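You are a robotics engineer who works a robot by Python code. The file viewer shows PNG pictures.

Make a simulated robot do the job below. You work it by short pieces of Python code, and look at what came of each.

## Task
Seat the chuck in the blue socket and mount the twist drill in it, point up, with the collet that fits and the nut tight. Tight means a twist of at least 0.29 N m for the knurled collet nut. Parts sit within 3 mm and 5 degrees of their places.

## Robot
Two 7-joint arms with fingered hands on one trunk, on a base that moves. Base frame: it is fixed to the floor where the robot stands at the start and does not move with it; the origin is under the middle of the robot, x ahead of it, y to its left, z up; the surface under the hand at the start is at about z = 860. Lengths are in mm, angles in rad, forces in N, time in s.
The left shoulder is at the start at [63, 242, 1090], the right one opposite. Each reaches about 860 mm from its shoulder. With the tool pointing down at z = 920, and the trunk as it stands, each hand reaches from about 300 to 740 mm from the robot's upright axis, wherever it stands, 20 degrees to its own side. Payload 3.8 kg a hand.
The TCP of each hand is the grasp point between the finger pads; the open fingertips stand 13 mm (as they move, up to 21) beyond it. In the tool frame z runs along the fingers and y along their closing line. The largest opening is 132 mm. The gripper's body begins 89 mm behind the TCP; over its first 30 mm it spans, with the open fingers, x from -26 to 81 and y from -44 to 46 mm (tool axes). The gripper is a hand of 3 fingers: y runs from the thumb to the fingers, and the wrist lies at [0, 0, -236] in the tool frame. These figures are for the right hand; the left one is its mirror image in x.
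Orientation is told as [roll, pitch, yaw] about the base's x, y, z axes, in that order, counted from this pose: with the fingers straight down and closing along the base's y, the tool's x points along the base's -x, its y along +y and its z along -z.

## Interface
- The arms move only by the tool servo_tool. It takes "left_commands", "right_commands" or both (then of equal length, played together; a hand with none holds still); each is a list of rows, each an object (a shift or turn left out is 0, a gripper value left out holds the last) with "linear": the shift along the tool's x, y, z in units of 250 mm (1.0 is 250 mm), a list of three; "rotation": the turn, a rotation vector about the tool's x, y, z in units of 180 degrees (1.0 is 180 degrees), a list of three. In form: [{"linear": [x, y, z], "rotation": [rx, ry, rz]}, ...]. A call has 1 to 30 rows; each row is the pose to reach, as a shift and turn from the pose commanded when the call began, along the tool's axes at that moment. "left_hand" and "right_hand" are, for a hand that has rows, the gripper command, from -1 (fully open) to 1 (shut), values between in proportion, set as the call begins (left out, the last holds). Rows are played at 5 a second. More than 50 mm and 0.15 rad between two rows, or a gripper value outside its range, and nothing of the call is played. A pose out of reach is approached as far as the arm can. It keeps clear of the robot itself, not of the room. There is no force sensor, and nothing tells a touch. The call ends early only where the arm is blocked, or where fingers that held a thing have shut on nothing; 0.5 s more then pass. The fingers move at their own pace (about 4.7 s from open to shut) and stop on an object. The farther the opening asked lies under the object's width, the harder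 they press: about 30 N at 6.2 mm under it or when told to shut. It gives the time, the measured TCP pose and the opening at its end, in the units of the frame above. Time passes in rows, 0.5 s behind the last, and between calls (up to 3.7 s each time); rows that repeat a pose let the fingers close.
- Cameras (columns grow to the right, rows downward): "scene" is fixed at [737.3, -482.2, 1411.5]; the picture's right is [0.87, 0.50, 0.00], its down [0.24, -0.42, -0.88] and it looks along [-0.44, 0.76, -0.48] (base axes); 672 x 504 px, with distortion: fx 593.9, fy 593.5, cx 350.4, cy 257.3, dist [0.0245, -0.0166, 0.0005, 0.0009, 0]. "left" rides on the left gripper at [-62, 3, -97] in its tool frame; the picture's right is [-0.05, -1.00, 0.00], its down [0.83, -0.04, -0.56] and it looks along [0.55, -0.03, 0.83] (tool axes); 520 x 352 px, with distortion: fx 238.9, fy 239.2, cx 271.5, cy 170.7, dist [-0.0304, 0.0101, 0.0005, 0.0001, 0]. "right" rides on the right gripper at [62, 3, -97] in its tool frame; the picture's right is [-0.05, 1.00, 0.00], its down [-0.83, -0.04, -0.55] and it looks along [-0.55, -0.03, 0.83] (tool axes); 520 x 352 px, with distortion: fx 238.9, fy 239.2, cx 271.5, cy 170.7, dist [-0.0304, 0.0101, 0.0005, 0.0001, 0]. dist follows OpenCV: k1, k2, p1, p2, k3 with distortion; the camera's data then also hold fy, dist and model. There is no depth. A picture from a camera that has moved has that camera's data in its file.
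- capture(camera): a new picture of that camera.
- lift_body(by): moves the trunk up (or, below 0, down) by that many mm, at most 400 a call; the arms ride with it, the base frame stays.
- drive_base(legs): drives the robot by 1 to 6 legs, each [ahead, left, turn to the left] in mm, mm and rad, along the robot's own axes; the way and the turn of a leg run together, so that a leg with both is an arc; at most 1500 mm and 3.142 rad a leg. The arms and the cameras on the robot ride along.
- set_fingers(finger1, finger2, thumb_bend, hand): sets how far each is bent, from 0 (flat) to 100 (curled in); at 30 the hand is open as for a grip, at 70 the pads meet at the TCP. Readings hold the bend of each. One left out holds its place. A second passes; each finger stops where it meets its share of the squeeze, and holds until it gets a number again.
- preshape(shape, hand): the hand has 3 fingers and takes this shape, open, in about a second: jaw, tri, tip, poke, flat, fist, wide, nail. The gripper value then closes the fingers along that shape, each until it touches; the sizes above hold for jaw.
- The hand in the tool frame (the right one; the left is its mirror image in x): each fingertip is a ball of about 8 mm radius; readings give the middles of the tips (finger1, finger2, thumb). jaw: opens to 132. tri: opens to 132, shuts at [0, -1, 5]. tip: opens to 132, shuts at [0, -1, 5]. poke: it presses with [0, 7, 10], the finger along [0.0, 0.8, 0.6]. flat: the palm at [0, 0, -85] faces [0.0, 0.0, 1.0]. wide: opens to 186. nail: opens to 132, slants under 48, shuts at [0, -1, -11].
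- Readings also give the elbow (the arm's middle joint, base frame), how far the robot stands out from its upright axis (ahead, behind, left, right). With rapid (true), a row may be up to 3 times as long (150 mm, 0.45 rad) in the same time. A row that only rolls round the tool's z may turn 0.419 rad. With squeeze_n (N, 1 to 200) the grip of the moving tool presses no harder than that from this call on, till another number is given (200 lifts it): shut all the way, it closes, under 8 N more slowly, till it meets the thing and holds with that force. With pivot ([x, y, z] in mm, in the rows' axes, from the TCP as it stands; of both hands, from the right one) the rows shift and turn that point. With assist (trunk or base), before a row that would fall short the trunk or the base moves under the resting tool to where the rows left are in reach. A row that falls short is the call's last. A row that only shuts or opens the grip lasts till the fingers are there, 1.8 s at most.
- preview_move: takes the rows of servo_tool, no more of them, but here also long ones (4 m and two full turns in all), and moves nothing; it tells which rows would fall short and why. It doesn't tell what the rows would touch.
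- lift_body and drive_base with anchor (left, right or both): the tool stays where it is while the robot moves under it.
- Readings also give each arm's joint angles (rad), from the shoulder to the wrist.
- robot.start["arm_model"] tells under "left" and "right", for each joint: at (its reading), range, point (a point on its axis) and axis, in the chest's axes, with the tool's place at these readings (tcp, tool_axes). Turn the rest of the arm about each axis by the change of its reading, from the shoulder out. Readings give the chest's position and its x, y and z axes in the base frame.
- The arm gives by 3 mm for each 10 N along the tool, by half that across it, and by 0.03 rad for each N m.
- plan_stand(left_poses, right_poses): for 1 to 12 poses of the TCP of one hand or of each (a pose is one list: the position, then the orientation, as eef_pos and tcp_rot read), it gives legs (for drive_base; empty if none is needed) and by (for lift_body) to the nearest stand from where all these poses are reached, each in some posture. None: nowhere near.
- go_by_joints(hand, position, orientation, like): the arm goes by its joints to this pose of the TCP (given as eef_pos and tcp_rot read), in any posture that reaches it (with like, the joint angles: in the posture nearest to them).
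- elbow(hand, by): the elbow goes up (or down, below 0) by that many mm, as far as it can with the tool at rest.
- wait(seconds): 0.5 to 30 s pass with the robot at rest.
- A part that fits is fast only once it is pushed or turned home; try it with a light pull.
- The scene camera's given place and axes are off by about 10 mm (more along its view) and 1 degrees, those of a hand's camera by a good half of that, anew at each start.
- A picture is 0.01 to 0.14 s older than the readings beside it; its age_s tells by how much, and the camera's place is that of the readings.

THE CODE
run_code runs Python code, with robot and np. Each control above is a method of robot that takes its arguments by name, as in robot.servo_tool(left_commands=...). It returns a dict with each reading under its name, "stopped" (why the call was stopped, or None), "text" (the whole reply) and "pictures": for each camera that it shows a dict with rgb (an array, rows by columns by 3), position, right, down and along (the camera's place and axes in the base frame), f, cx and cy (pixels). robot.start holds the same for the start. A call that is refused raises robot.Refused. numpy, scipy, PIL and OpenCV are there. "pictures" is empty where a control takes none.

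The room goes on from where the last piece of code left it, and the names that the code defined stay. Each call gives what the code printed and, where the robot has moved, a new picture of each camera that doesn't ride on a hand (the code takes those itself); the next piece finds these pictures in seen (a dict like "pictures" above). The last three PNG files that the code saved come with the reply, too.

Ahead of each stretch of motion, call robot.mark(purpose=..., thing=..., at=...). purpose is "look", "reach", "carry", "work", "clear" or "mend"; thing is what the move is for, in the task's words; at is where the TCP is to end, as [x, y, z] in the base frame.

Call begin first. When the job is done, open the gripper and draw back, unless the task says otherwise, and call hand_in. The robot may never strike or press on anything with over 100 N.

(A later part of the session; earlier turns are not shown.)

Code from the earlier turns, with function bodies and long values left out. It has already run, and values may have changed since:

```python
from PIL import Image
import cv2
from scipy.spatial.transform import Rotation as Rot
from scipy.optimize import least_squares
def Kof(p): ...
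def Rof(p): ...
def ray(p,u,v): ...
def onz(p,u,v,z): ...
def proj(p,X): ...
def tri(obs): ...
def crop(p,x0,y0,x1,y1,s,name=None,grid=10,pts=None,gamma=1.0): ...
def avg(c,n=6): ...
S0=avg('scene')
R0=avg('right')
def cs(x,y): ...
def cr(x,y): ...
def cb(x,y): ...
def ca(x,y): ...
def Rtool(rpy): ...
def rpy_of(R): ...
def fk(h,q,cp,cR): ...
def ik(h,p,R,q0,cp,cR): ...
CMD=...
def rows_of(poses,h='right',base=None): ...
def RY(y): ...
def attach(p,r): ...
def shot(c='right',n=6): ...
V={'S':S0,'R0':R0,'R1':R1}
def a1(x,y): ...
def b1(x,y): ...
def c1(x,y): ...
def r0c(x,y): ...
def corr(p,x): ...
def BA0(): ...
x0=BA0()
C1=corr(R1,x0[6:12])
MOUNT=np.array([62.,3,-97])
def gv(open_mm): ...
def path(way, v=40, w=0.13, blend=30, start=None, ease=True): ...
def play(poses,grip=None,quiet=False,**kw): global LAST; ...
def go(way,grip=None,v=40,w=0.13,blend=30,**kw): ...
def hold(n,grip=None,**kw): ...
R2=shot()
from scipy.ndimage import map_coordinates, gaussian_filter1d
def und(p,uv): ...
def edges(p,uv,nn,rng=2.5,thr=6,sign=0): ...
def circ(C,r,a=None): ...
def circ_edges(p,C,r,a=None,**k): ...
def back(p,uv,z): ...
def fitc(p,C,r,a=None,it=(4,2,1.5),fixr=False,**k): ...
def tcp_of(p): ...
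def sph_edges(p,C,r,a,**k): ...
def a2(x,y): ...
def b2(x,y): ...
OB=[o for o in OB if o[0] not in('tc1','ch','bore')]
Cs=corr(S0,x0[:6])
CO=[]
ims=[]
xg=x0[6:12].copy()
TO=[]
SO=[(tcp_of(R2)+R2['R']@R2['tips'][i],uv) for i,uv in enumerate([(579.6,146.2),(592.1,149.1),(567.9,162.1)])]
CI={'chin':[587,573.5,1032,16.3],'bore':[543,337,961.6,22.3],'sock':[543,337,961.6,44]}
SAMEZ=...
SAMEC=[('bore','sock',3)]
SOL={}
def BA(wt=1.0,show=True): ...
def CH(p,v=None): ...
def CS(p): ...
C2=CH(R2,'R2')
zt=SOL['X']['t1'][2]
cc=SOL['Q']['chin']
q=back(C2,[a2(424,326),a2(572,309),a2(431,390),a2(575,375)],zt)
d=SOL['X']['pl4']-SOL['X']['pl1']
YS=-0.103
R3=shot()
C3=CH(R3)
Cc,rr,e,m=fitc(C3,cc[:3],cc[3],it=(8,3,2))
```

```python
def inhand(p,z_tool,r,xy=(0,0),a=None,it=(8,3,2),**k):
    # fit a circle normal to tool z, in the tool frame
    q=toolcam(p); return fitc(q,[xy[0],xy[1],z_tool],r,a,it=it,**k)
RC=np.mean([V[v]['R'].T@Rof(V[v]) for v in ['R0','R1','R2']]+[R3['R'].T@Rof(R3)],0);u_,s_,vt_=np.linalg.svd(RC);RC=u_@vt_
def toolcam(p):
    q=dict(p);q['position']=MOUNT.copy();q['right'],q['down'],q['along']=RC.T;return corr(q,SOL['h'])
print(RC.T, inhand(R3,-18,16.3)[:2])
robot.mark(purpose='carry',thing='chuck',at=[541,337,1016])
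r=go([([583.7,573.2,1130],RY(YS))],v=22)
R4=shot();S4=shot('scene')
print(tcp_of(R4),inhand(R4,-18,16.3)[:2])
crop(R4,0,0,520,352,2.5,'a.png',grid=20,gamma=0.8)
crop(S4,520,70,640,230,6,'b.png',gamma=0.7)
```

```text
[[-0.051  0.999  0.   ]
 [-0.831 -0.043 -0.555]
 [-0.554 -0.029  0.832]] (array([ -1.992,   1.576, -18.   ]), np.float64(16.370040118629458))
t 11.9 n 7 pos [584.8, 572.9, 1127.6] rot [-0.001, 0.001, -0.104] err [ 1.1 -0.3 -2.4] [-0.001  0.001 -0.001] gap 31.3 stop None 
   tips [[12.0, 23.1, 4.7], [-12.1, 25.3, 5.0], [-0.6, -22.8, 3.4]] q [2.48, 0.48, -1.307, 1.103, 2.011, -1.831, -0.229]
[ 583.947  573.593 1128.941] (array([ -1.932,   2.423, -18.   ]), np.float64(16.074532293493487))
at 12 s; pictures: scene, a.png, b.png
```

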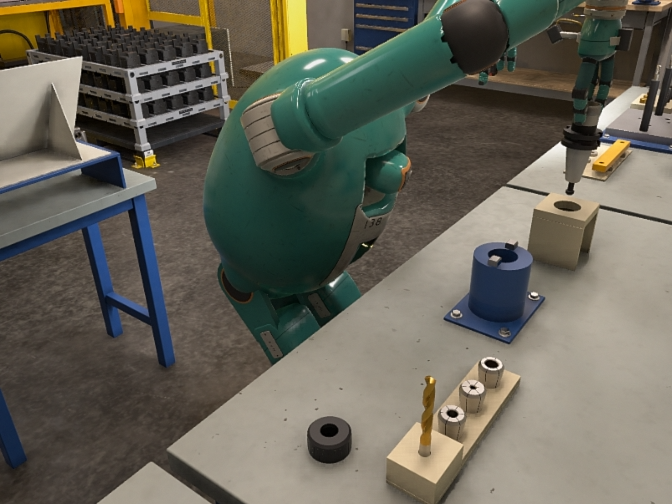

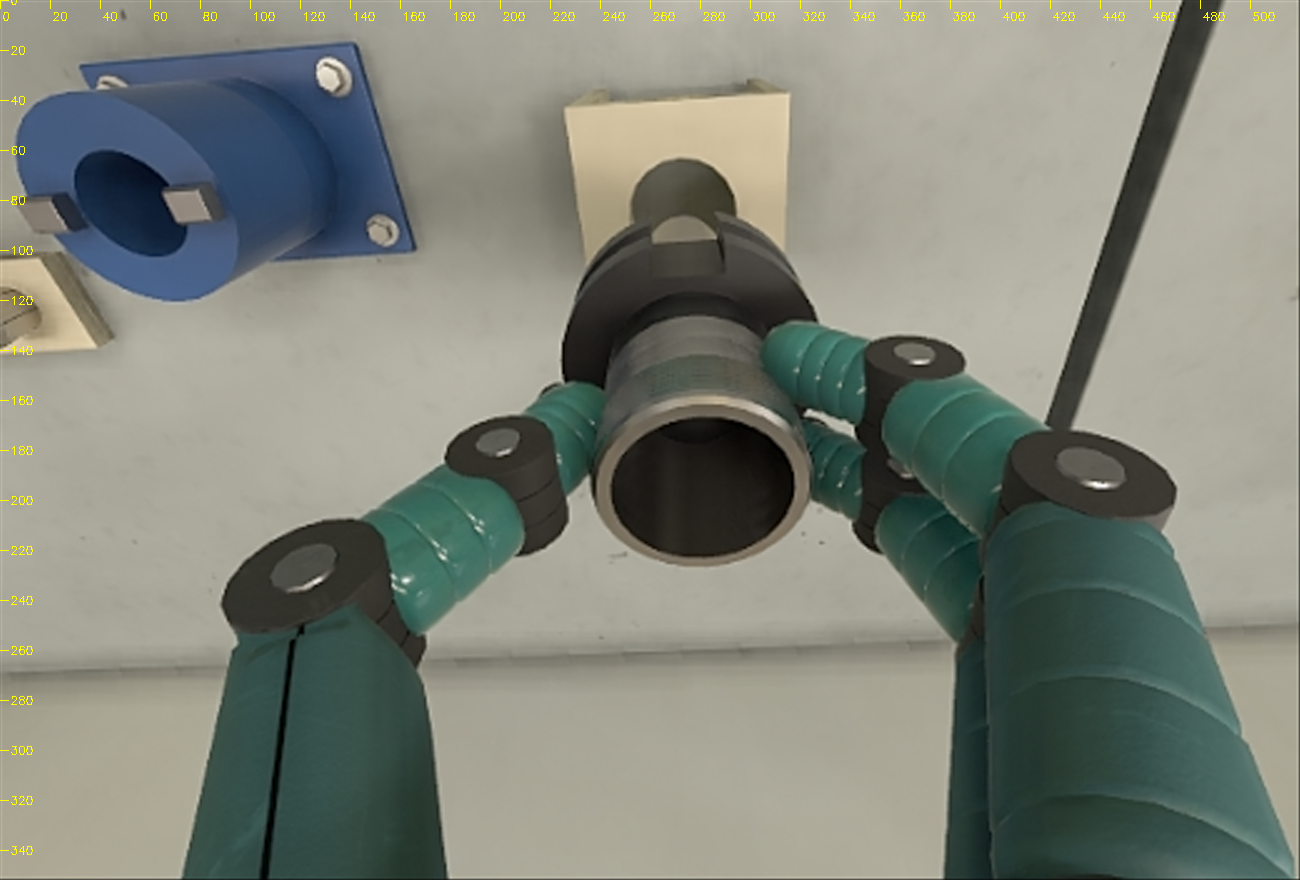

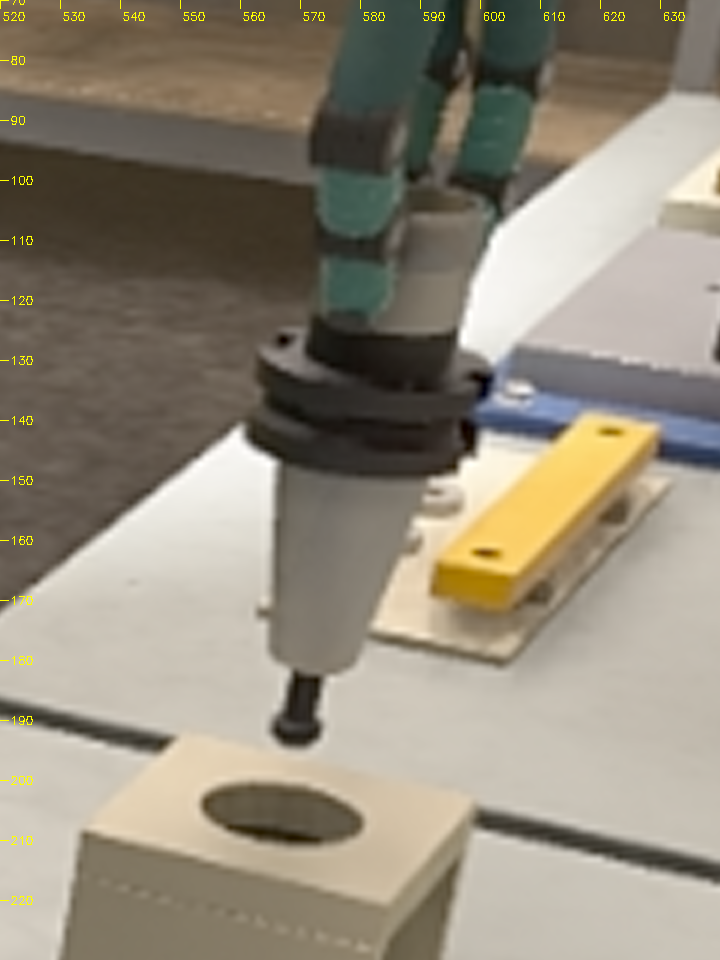

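```python
YK=1.468
pp=path([([548,365,1140],RY(YK-0.2)),([542.5,335.5,1136],RY(YK-0.05)),([542.5,335.5,1048],RY(YK))],v=28,w=0.14,blend=15)
print(robot.preview_move(right_commands=rows_of(pp))['text'])
r=play(pp)
R5=shot();S5=shot('scene')
print(tcp_of(R5),inhand(R5,-18,16.3)[:2])
C5=CH(R5);qs=SOL['Q']['sock']
crop(R5,0,0,520,352,2.5,'a.png',grid=20,gamma=0.8,pts=proj(C5,circ(qs[:3],qs[3])))
crop(S5,455,160,565,290,7,'b.png',gamma=0.7)
crop(R5,200,40,350,160,7,'c.png',gamma=0.6,pts=proj(C5,np.r_[circ(qs[:3],qs[3]),[SOL['X']['k1']]]))
```

```text
every row is in reach
right fingertips at the last pose, as now bent (base frame): [[519.0, 325.0, 1041.0], [519.0, 349.0, 1041.0], [566.0, 332.0, 1042.0]]
t 16.2 n 16 pos [543.3, 334.0, 1046.1] rot [0.001, -0.003, 1.464] err [ 0.8 -1.5 -1.9] [ 0.003  0.001 -0.004] gap 31.2 stop None 
   tips [[12.0, 23.1, 4.7], [-12.1, 25.3, 5.0], [-0.6, -22.8, 3.4]] q [2.248, 1.262, -1.332, 1.951, 2.014, -1.677, -1.824]
[ 543.426  335.226 1047.383] (array([ -1.746,   2.373, -18.   ]), np.float64(16.123359823803376))
at 16 s; pictures: scene, a.png, b.png, c.png
```

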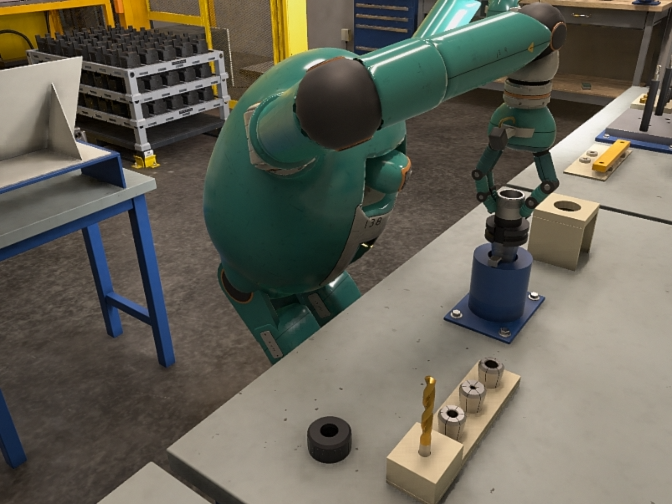

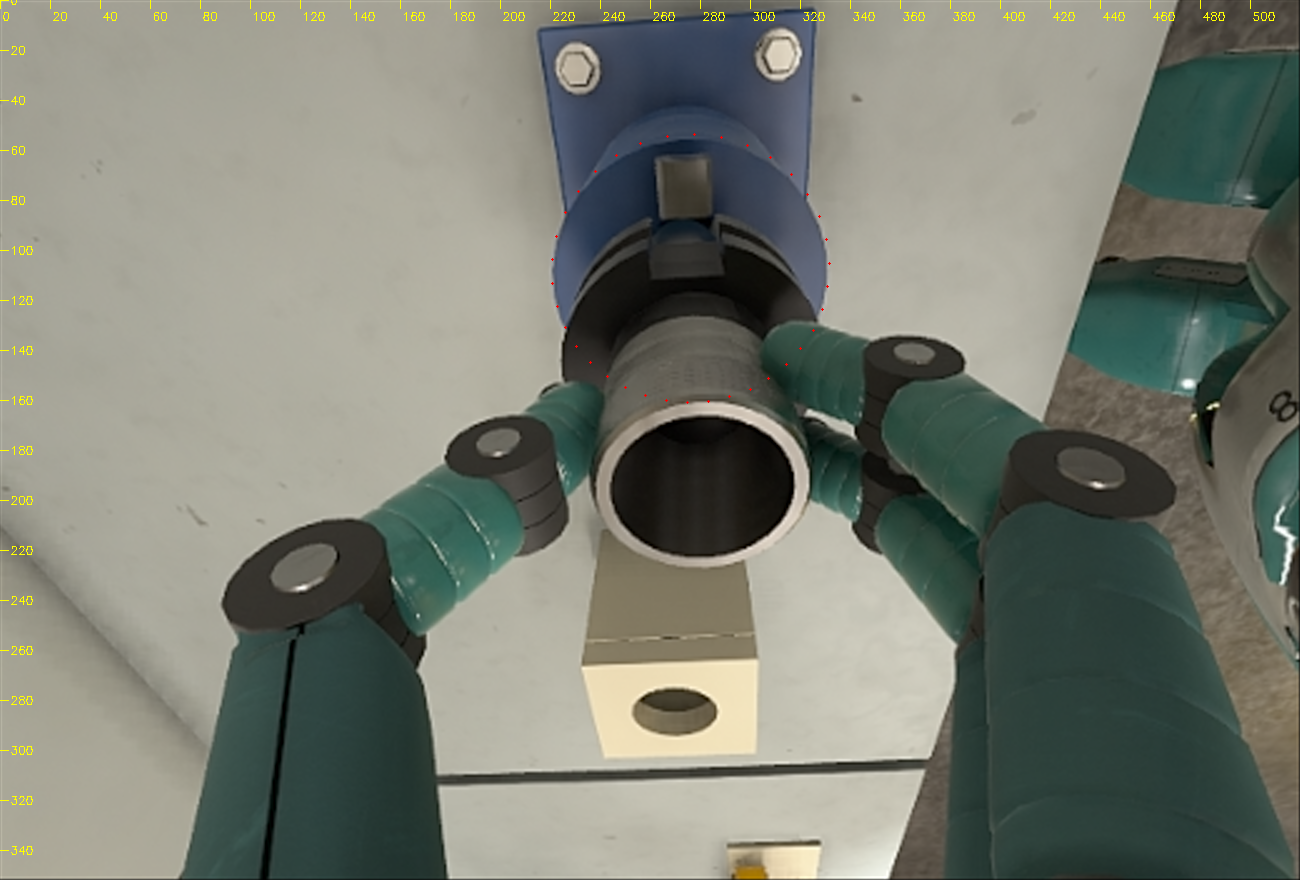

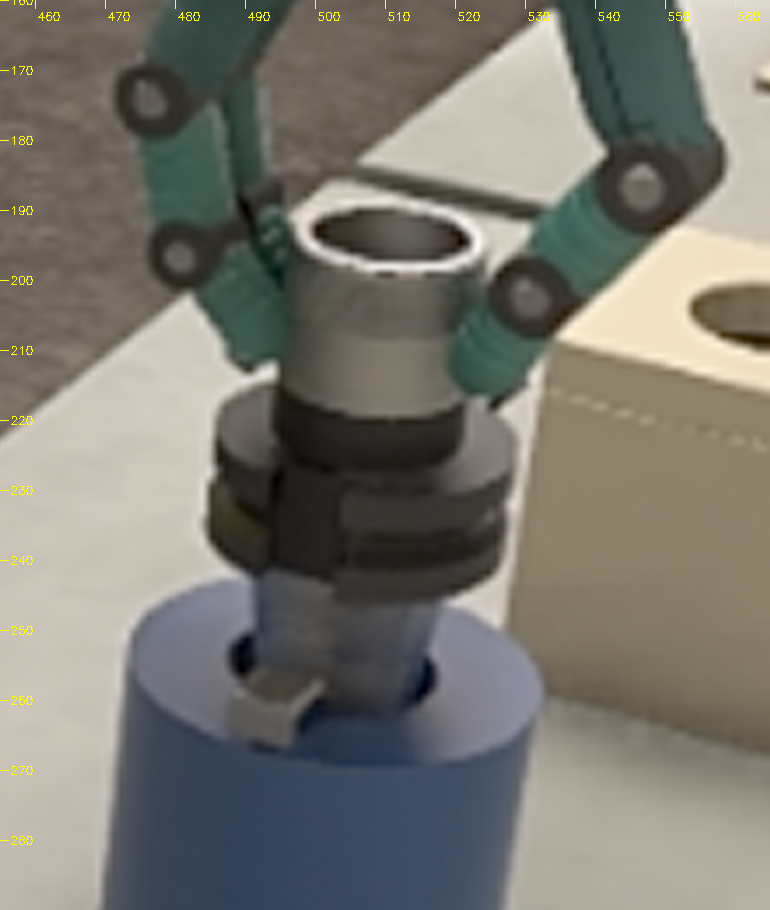

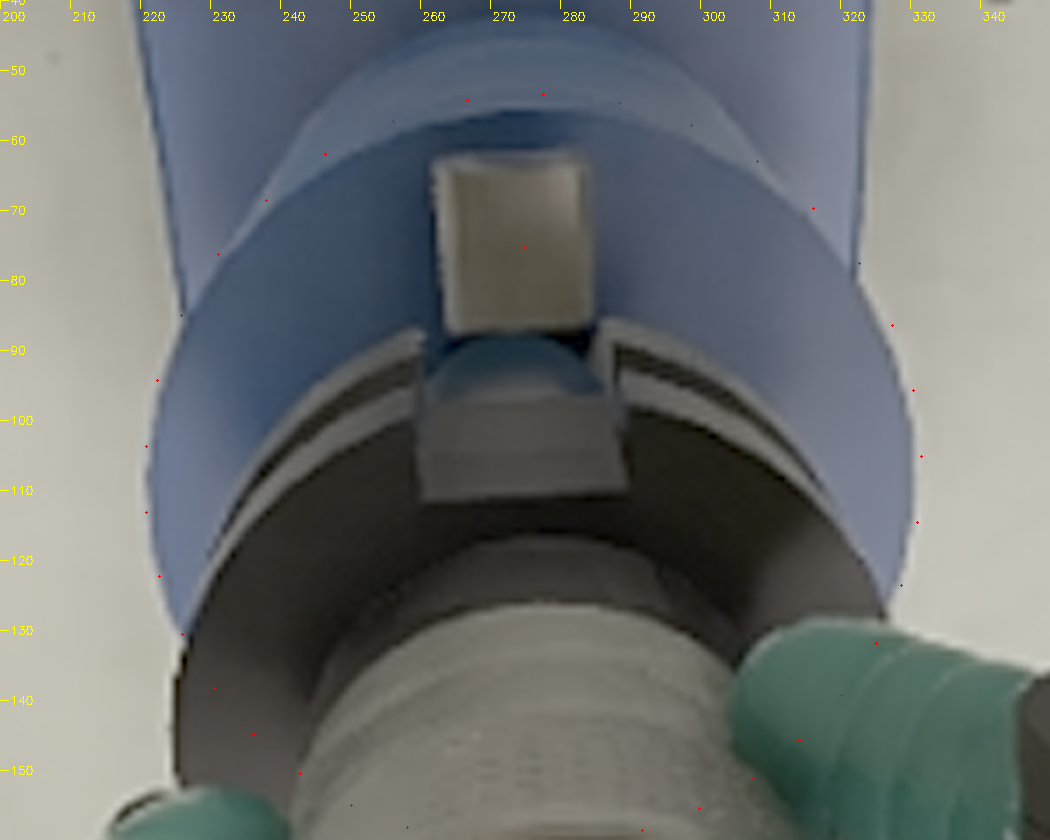

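```python
def c5(x,y): return (200+x/7,40+y/7)
T5=toolcam(R5)
sl=back(T5,[c5(422,326),c5(598,317)],52.7);ky=back(T5,[c5(443,334),c5(593,327),c5(433,160),c5(591,152)],75)
sk=fitc(T5,[-2,1,84.3],43.9,np.r_[-110:115:10],it=(4,2))
fl=fitc(T5,[-2,1,27.7],31.5,np.r_[-100:-50:5,55:85:5],it=(4,2),fixr=True)
print(sl,ky,sk[:2],fl[:2])
dy=ky[:,1].mean()-sl[:,1].mean();print(dy)
if abs(dy)<1.2:
    p=CMD['right'][0]+RY(YK)@np.array([0,dy*0.8,0])
    robot.mark(purpose='carry',thing='chuck',at=[p[0],p[1],1015])
    r=go([([p[0],p[1],1030],RY(YK)),([p[0],p[1],1015],RY(YK))],v=7,blend=3)
    R6=shot();S6=shot('scene')
    print(tcp_of(R6),inhand(R6,-18,16.3)[:2])
    crop(S6,455,160,565,290,7,'b.png',gamma=0.7)
    crop(R6,180,40,370,240,5,'c.png',gamma=0.6)
```

```text
[[28.008 -6.839 52.7  ]
 [27.928  8.727 52.7  ]] [[21.489 -6.047 75.   ]
 [21.347  9.21  75.   ]
 [37.994 -5.81  75.   ]
 [37.876  9.431 75.   ]] (array([-2.96 ,  1.885, 84.3  ]), np.float64(43.680305785150786)) (array([-2.686,  1.771, 27.7  ]), 31.5)
0.7519322432875586
t 17.9 n 7 pos [542.9, 333.9, 1014.5] rot [0.002, -0.003, 1.466] err [ 1.  -1.7 -0.5] [ 0.003  0.002 -0.002] gap 30.8 stop None 
   tips [[12.0, 23.1, 4.7], [-12.1, 25.3, 5.0], [-0.6, -22.8, 3.4]] q [2.187, 1.265, -1.344, 2.002, 1.96, -1.62, -1.805]
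[ 541.806  335.255 1015.181] (array([ -1.69 ,   1.942, -18.   ]), np.float64(16.165118816489244))
at 18 s; pictures: scene, b.png, c.png
```

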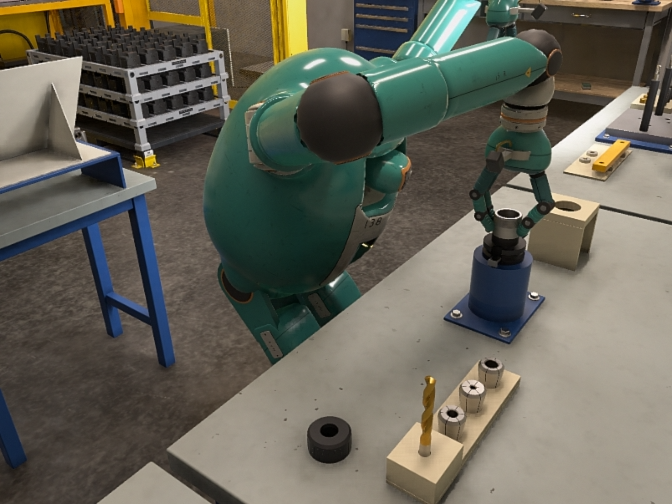

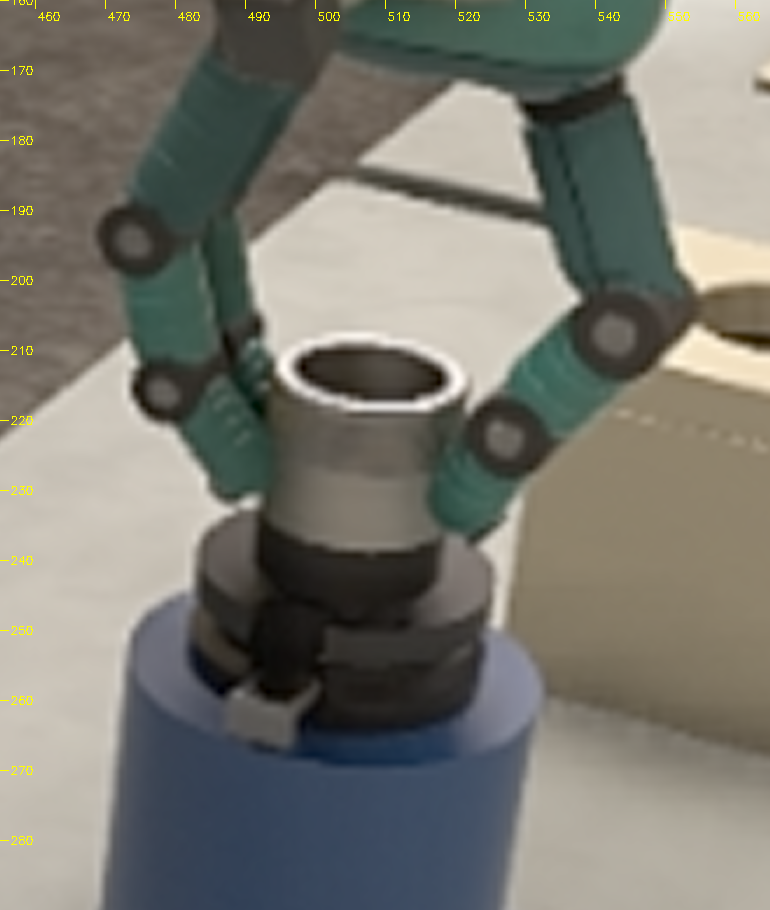

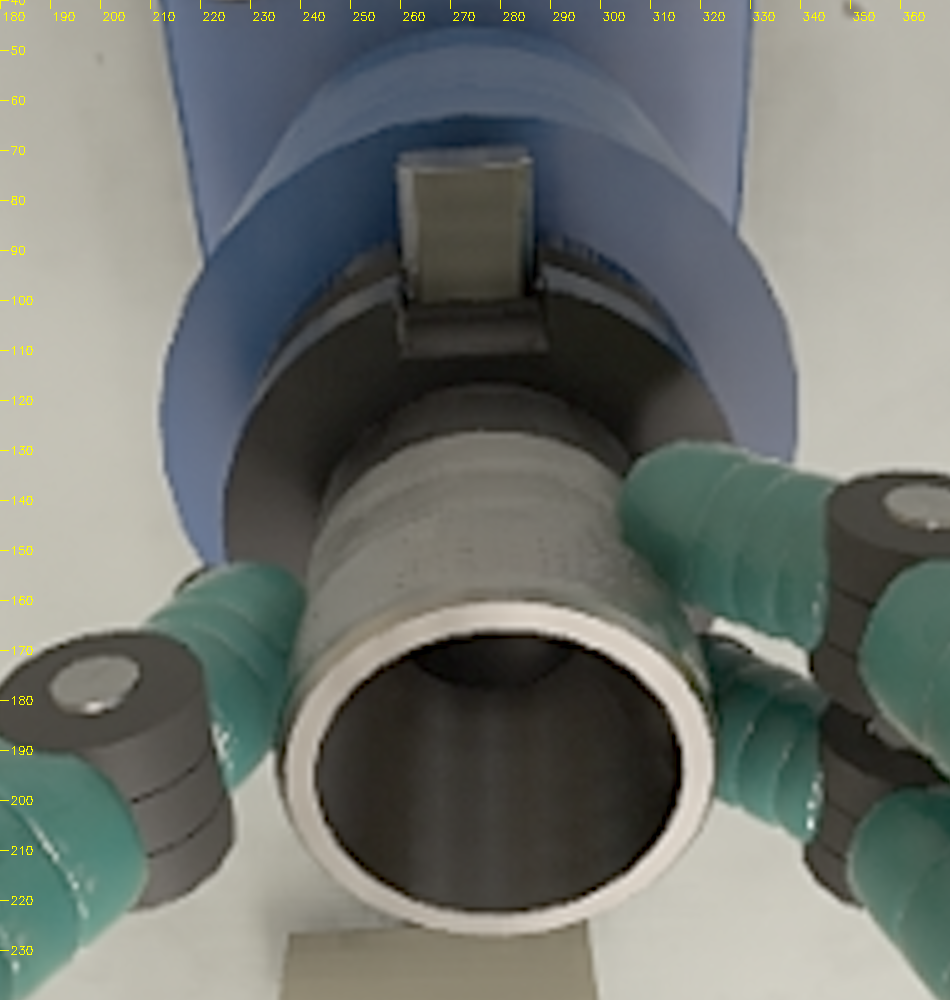

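```python
def axis_z(p,r,z0,xy,a=None,it=(3,2),**k):
    # height of a circle that lies on a known upright axis, from one picture
    z=z0
    for _ in range(3):
        C,rr,e,m=fitc(p,[xy[0],xy[1],z],r,a,it=it,**k)
        d=C-p['position'];h=d[:2]/np.linalg.norm(d[:2]);t=((np.array(xy)-p['position'][:2])@h)/np.linalg.norm(d[:2]);X=p['position']+t*d;z=X[2]
    return X,rr
AX=SOL['Q']['sock'][:2]
print('stand',axis_z(CS(S0),16.3,1033,cc[:2],sign=1),'now',axis_z(CS(S6),16.3,1033,AX,sign=1),'above',axis_z(CS(S5),16.3,1064,AX,sign=1))
p=CMD['right'][0]
robot.mark(purpose='work',thing='chuck',at=[p[0],p[1],1011])
r=go([([p[0],p[1],1011],RY(YK))],v=4.1)
R7=shot();S7=shot('scene')
print(tcp_of(R7),inhand(R7,-18,16.3)[:2],axis_z(CS(S7),16.3,1033,AX,sign=1))
for n,r0 in [('c1',6.5),('c2',4.2),('c3',8.8)]:
    print(n,fitc(CS(S0),SOL['X'][n],r0,sign=1,it=(2,1.5))[:2],fitc(CH(R0,'R0'),SOL['X'][n],r0,sign=1,it=(1.5,1.2))[:2])
```

```text
stand (array([ 585.196,  573.9  , 1033.348]), np.float64(15.719347916137263)) now (array([ 540.643,  336.895, 1033.162]), np.float64(15.362041576094526)) above (array([ 541.044,  336.992, 1064.335]), np.float64(15.37802902278169))
t 18.3 n 1 pos [543.9, 333.5, 1013.1] rot [0.001, -0.004, 1.466] err [ 2.  -2.1  2.1] [ 0.004  0.001 -0.002] gap 31.1 stop None 
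   tips [[12.1, 22.6, 5.4], [-12.1, 25.3, 5.0], [-0.6, -22.8, 3.4]] q [2.183, 1.264, -1.344, 2.004, 1.957, -1.616, -1.803]
[ 541.413  334.742 1015.046] (array([ -2.075,   1.613, -18.   ]), np.float64(16.2954637473938)) (array([ 541.188,  337.027, 1032.709]), np.float64(15.616045365321499))
c1 (array([581.407,  36.513, 908.281]), np.float64(6.622769330975859)) (array([581.581,  37.271, 908.281]), np.float64(5.851718494214738))
c2 (array([586.849,  91.59 , 908.292]), np.float64(4.053283659373681)) (array([587.122,  92.364, 908.292]), np.float64(2.7883126022778306))
c3 (array([592.141, 146.151, 908.303]), np.float64(8.765962309912796)) (array([592.939, 146.269, 908.303]), np.float64(8.251159691729278))
at 18 s; pictures: scene
```

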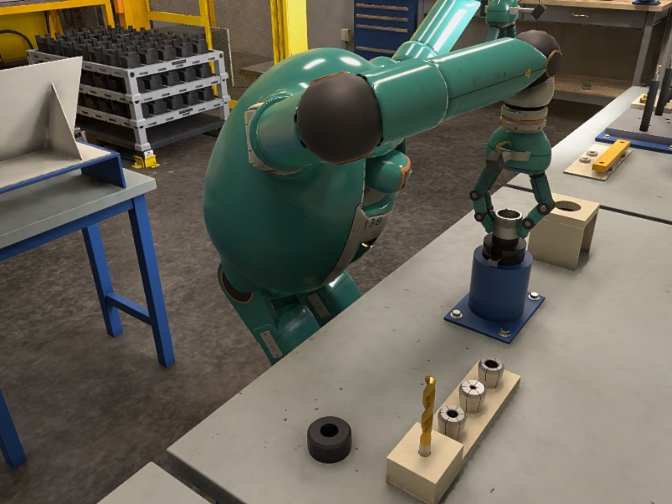

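```python
p=CMD['right'][0]
robot.mark(purpose='clear',thing='chuck',at=[p[0],p[1],1065])
r=hold(1,grip=gv(50))
R8=shot();S8=shot('scene')
YC=0.9
robot.mark(purpose='reach',thing='collet',at=[581,36.5,907])
pp=path([([p[0],p[1],1075],RY(YK)),([578,60,1020],RY(YC+0.03)),([581,36.5,990],RY(YC)),([581,36.5,945],RY(YC))],v=38,blend=22)
print(robot.preview_move(right_commands=rows_of(pp))['text'])
if r['right_finger_gap']>46:
    r=play(pp)
    R9=shot();S9=shot('scene')
    crop(R9,0,0,520,352,2.5,'a.png',grid=20,gamma=0.8)
    crop(S9,455,190,555,290,8,'b.png',gamma=0.7)
```

```text
t 20.3 n 1 pos [542.4, 335.2, 1008.1] rot [0.001, -0.003, 1.466] err [ 0.5 -0.4 -2.9] [ 0.003  0.001 -0.002] gap 50.0 stop None 
   tips [[12.3, 32.6, 5.3], [-12.4, 32.9, 5.2], [0.1, -34.1, 4.4]] q [2.175, 1.264, -1.346, 2.011, 1.948, -1.609, -1.799]
every row is in reach
right fingertips at the last pose, as now bent (base frame): [[548.0, 47.0, 938.0], [563.0, 65.0, 938.0], [608.0, 14.0, 939.0]]
t 23.3 n 13 pos [582.4, 36.5, 942.0] rot [-0.002, 0.0, 0.904] err [ 1.4  0.  -3. ] [-0.001 -0.002  0.004] gap 50.0 stop None 
   tips [[12.3, 32.6, 5.3], [-12.4, 32.9, 5.2], [0.1, -34.1, 4.4]] q [1.885, 1.763, -1.456, 1.682, 1.824, -1.51, -2.142]
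at 23 s; pictures: scene, a.png, b.png
```

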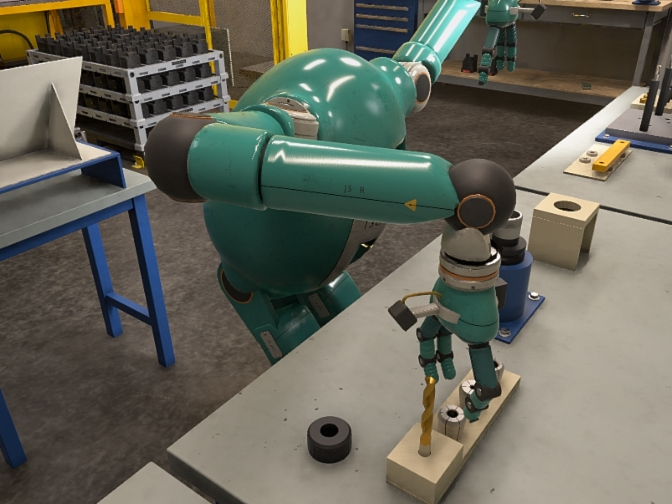

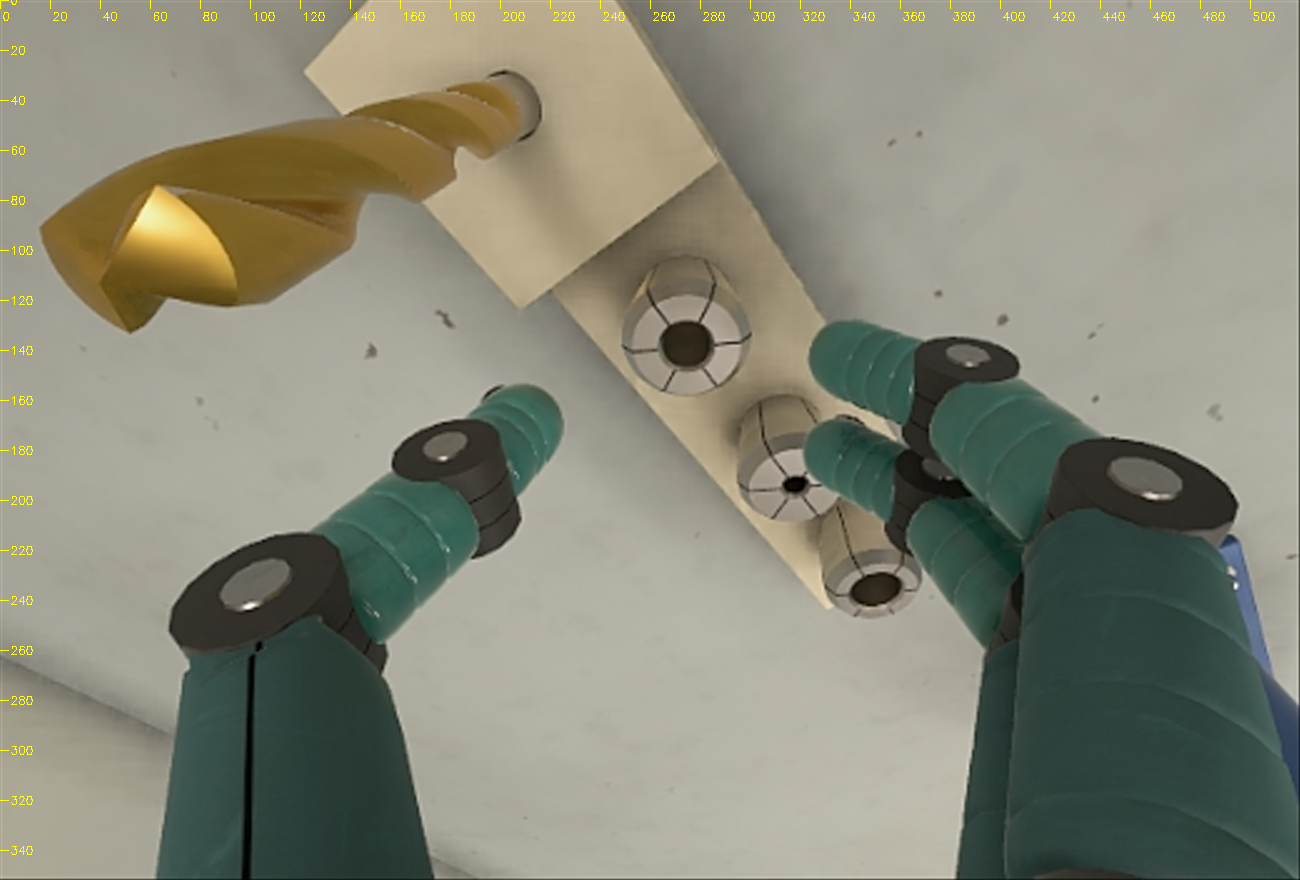

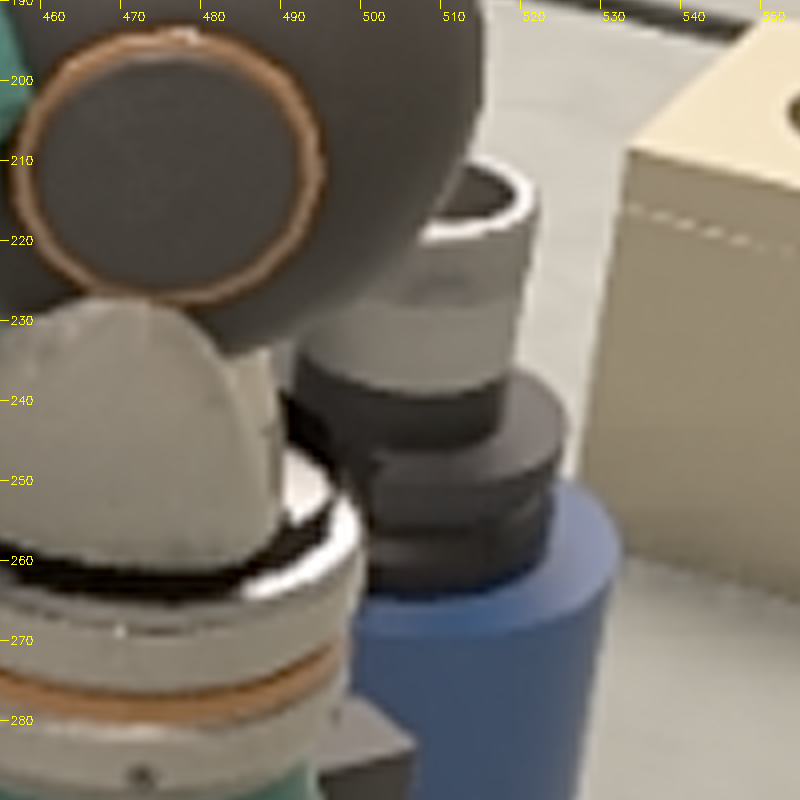

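```python
crop(R9,110,0,310,170,6,'a.png',gamma=0.8)
crop(R9,270,100,420,255,7,'b.png',gamma=0.8)
crop(R8,0,0,520,352,2.5,'c.png',grid=20,gamma=0.8)
```

```text
at 23 s; pictures: a.png, b.png, c.png
```

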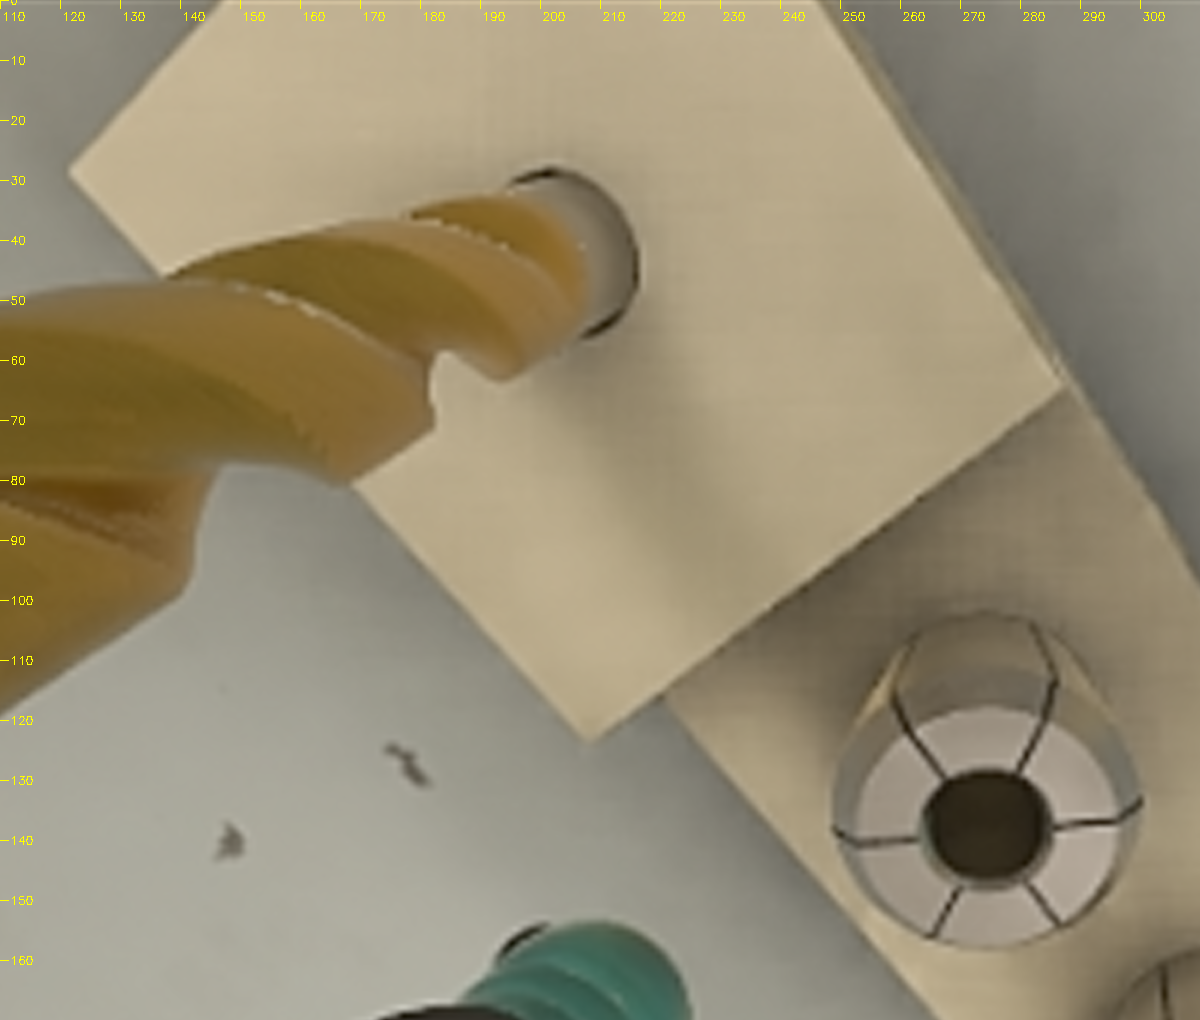

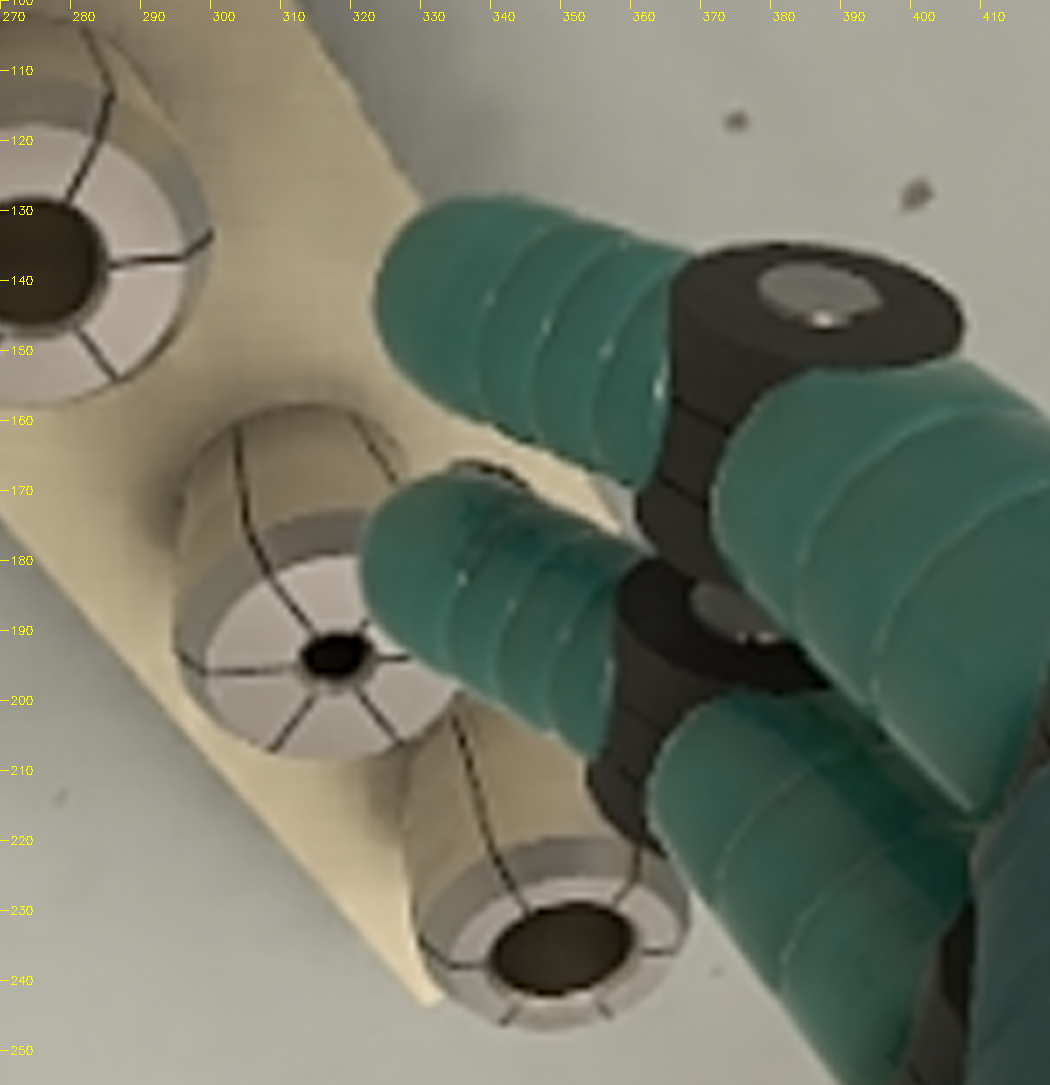

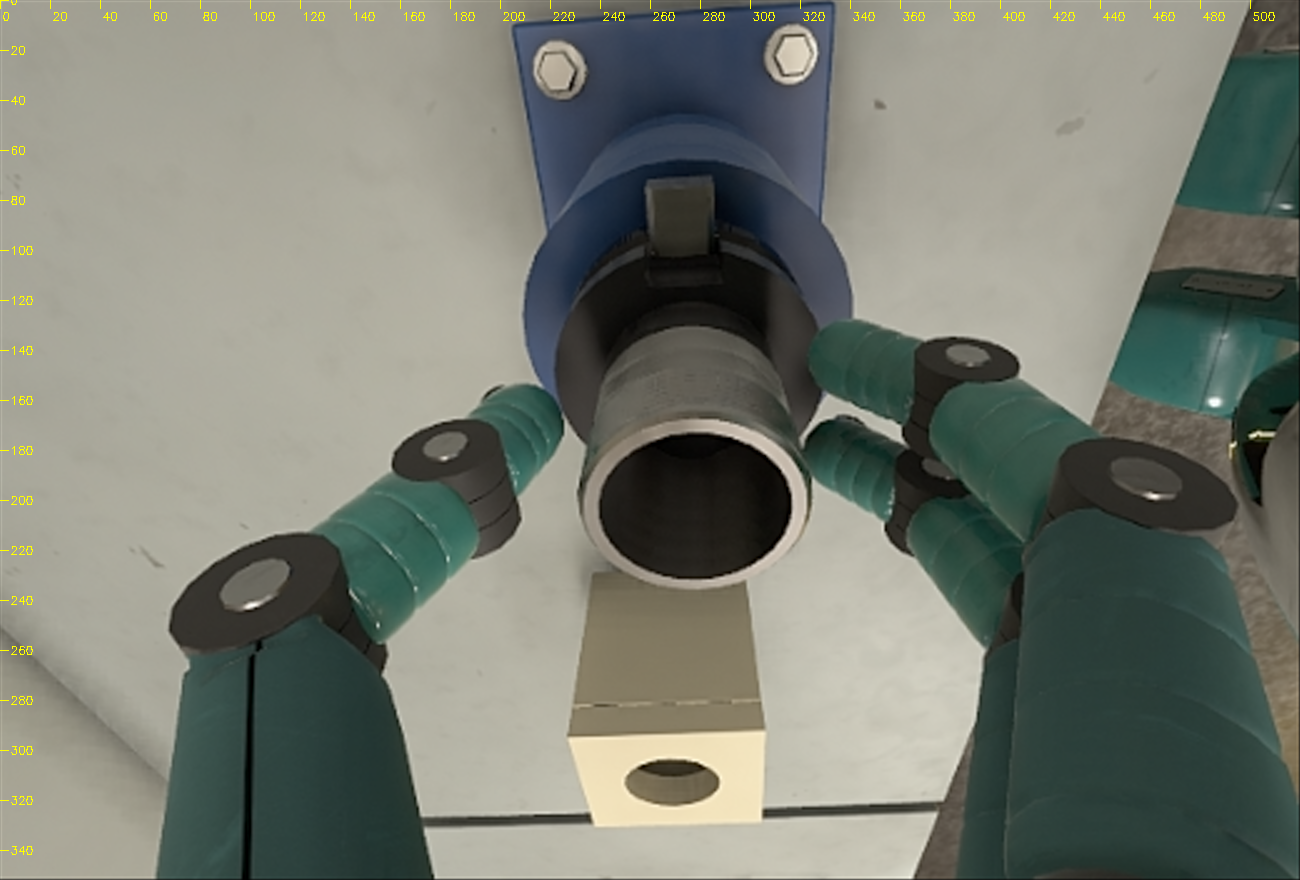

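```python
def a9(x,y): return (110+x/6,y/6)
def b9(x,y): return (270+x/7,100+y/7)
def f8(x,y): return (x/2.5,y/2.5)
V['R8']=R8;V['R9']=R9
OB+=[('b4','R9',a9(67,172)),('b3','R9',a9(589,745)),('b2','R9',a9(1063,386)),('c1','R9',a9(989,829)),('c2','R9',b9(337,659)),('c3','R9',b9(566,952)),('p1','R9',b9(424,1008)),('s1','R9',b9(737,121)),('s5','R9',a9(408,765)),
('t1','R8',f8(765,731)),('t2','R8',f8(568,737)),('t3','R8',f8(594,826)),('t4','R8',f8(763,823)),('s4','R8',f8(880,105))]
CI['chs']=[541.4,337,1033,16.3];SAMEC.append(('chs','sock',2))
Cc,rr,e,m=fitc(CH(R8),[541.4,337,1033],16.3,it=(8,3,2));print(Cc,rr,m);CO.append(('chs','R8',e))
Cc,rr,e,m=fitc(CS(S8),[541.4,337,1033],15.6,sign=1,it=(2,1.5));print(Cc,rr,m);CO.append(('chs','S',e))
Cc,rr,e,m=fitc(CH(R8),qs[:3],qs[3],np.r_[160:365:10],it=(4,2));print(Cc,rr,m);CO.append(('sock','R8',e))
p=CH(R9);T=tcp_of(R9)+R9['tips']@R9['R'].T
for i,ar in enumerate([(120,270),(125,260),(255,390)]): TO.append(('R9',i,sph_edges(p,T[i],7.8,np.arange(*ar,10.),rng=4,thr=10)))
BA()
for n in ['s1','c1','nut','tip','hole','p1','b3']: print(n,SOL['X'][n])
C9=CH(R9,'R9')
for n,r0 in [('c1',6.5),('c2',3.5),('c3',8.8)]: print(n,fitc(C9,SOL['X'][n],r0,sign=1,it=(2,1.5))[:2])
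print('top',fitc(C9,SOL['X']['c1'],13.5,it=(2,1.5))[:2])
zb=SOL['X']['b3'][2]
hp=back(C9,[a9(513,181),a9(550,168),a9(600,185),a9(636,235),a9(640,280),a9(620,322),a9(585,340)],zb)[:,:2]
s=least_squares(lambda x:np.linalg.norm(hp-x[:2],axis=1)-x[2],[575,-28,7]);print('hole',s.x)
for q in [a9(505,191),a9(413,210),a9(165,275),a9(580,338),a9(510,379),a9(433,430),a9(350,484),a9(180,598),a9(2,715)]:
    d=ray(C9,*q)[:2];d/=np.linalg.norm(d);w=s.x[:2]-C9['position'][:2];print(round(d[0]*w[1]-d[1]*w[0],2),end=' ')
for z in [903,904,905]: 
    q=back(C9,[a9(833,828),a9(1143,800),a9(892,692),a9(1057,680)],z);print(z,np.linalg.norm(q[:,:2]-SOL['X']['c1'][:2],axis=1))
print('tcp',tcp_of(R9)+SOL['d']['R9'][:3],tcp_of(R8)+SOL['d']['R8'][:3],tcp_of(R2)+SOL['d']['R2'][:3])
```

```text
[ 541.61   335.718 1033.   ] 16.256014664103553 0.04480440656738871
[ 541.384  336.5   1033.   ] 15.627115555421847 0.3029542037898727
[541.685 336.008 962.723] 43.5098282768867 0.08760556109904627
  res b3 S [ 0.23  -0.885]
  res s1 S [-0.081  1.087]
  res s1 R0 [-0.967  0.141]
  res s1 R9 [24.257  9.139]
  tipS [-0.229 -0.234]
  tipS [ 0.619 -0.141]
  tipS [-0.451 -1.232]
scene [ 3.839  1.093 13.681 -0.008 -0.001  0.002] hand [-1.126 -1.8   -3.906  0.004  0.     0.005] sd [0.478 0.389 0.845 0.001 0.001 0.002] rt [7.762 8.434]
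R0 [ 0.101 -0.2    0.133 -0.001 -0.001 -0.001]
R1 [-0.361 -0.049  0.131  0.     0.001 -0.001]
R2 [ 0.732 -0.206 -0.235  0.    -0.001  0.   ]
R8 [-0.978  0.909  0.055 -0.    -0.     0.001]
R9 [ 0.132  0.044  0.199  0.     0.    -0.   ]
chin [ 584.672  574.139 1032.689   16.408]
bore [540.419 337.164 962.282  22.413]
sock [540.413 337.162 962.277  43.867]
chs [ 540.416  337.156 1032.66    16.323]
s1 [510.434 113.019 861.97 ]
c1 [579.848  36.807 907.568]
nut [458.788 -40.371 887.777]
tip [ 573.136  -28.194 1005.896]
hole [573.456 -28.037 901.973]
p1 [624.666 178.071 877.907]
b3 [606.784   3.723 901.598]
c1 (array([579.577,  36.832, 907.568]), np.float64(6.671097561232337))
c2 (array([585.403,  91.104, 907.59 ]), np.float64(3.4613153763821427))
c3 (array([591.169, 145.963, 907.598]), np.float64(8.432380252912381))
top (array([580.255,  36.985, 907.568]), np.float64(13.614805765873529))
hole [573.249 -27.862   6.84 ]
5.83 5.92 5.58 -6.06 -5.82 -5.89 -5.91 -6.01 -5.99 903 [16.8   16.588 16.459 16.016]
904 [16.645 16.495 16.725 16.316]
905 [16.503 16.415 16.995 16.618]
tcp [580.687  36.689 944.305] [ 541.325  335.154 1009.638] [ 586.262  572.62  1063.983]
at 23 s; pictures: none, as the robot has not moved
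```

```python
OB=[o for o in OB if not(o[0]=='s1' and o[1]=='R9')]
YC=0.92
robot.mark(purpose='reach',thing='collet',at=[581.1,36,907])
r=go([([581.1,36,907],RY(YC))],grip=gv(43),v=15)
r=hold(1,grip=1.0,squeeze_n=15)
R10=shot();S10=shot('scene')
print(inhand(R10,-1.5,6.7,sign=1)[:2],inhand(R10,-1.5,13.6,it=(4,2))[:2])
crop(R10,0,0,520,352,2.5,'a.png',grid=20,gamma=0.8)
```

```text
t 24.6 n 5 pos [581.4, 36.2, 904.3] rot [0.0, 0.002, 0.919] err [ 0.3  0.2 -2.7] [-0.002  0.001 -0.001] gap 42.6 stop None 
   tips [[12.1, 28.9, 4.7], [-11.8, 28.8, 5.5], [0.2, -30.0, 4.1]] q [1.885, 1.752, -1.564, 1.7, 1.812, -1.4, -2.159]
t 26.1 n 1 pos [581.4, 36.0, 904.4] rot [0.0, 0.002, 0.919] err [ 0.3  0.  -2.6] [-0.002  0.001 -0.001] gap 25.3 stop None 
   tips [[12.0, 19.7, 5.3], [-12.4, 20.3, 5.9], [-0.7, -21.5, 4.3]] q [1.885, 1.754, -1.564, 1.7, 1.81, -1.4, -2.159]
(array([-0.48 ,  1.244, -1.5  ]), np.float64(6.360829215217106)) (array([-1.516,  1.127, -1.5  ]), np.float64(13.577243239679442))
at 26 s; pictures: scene, a.png
```

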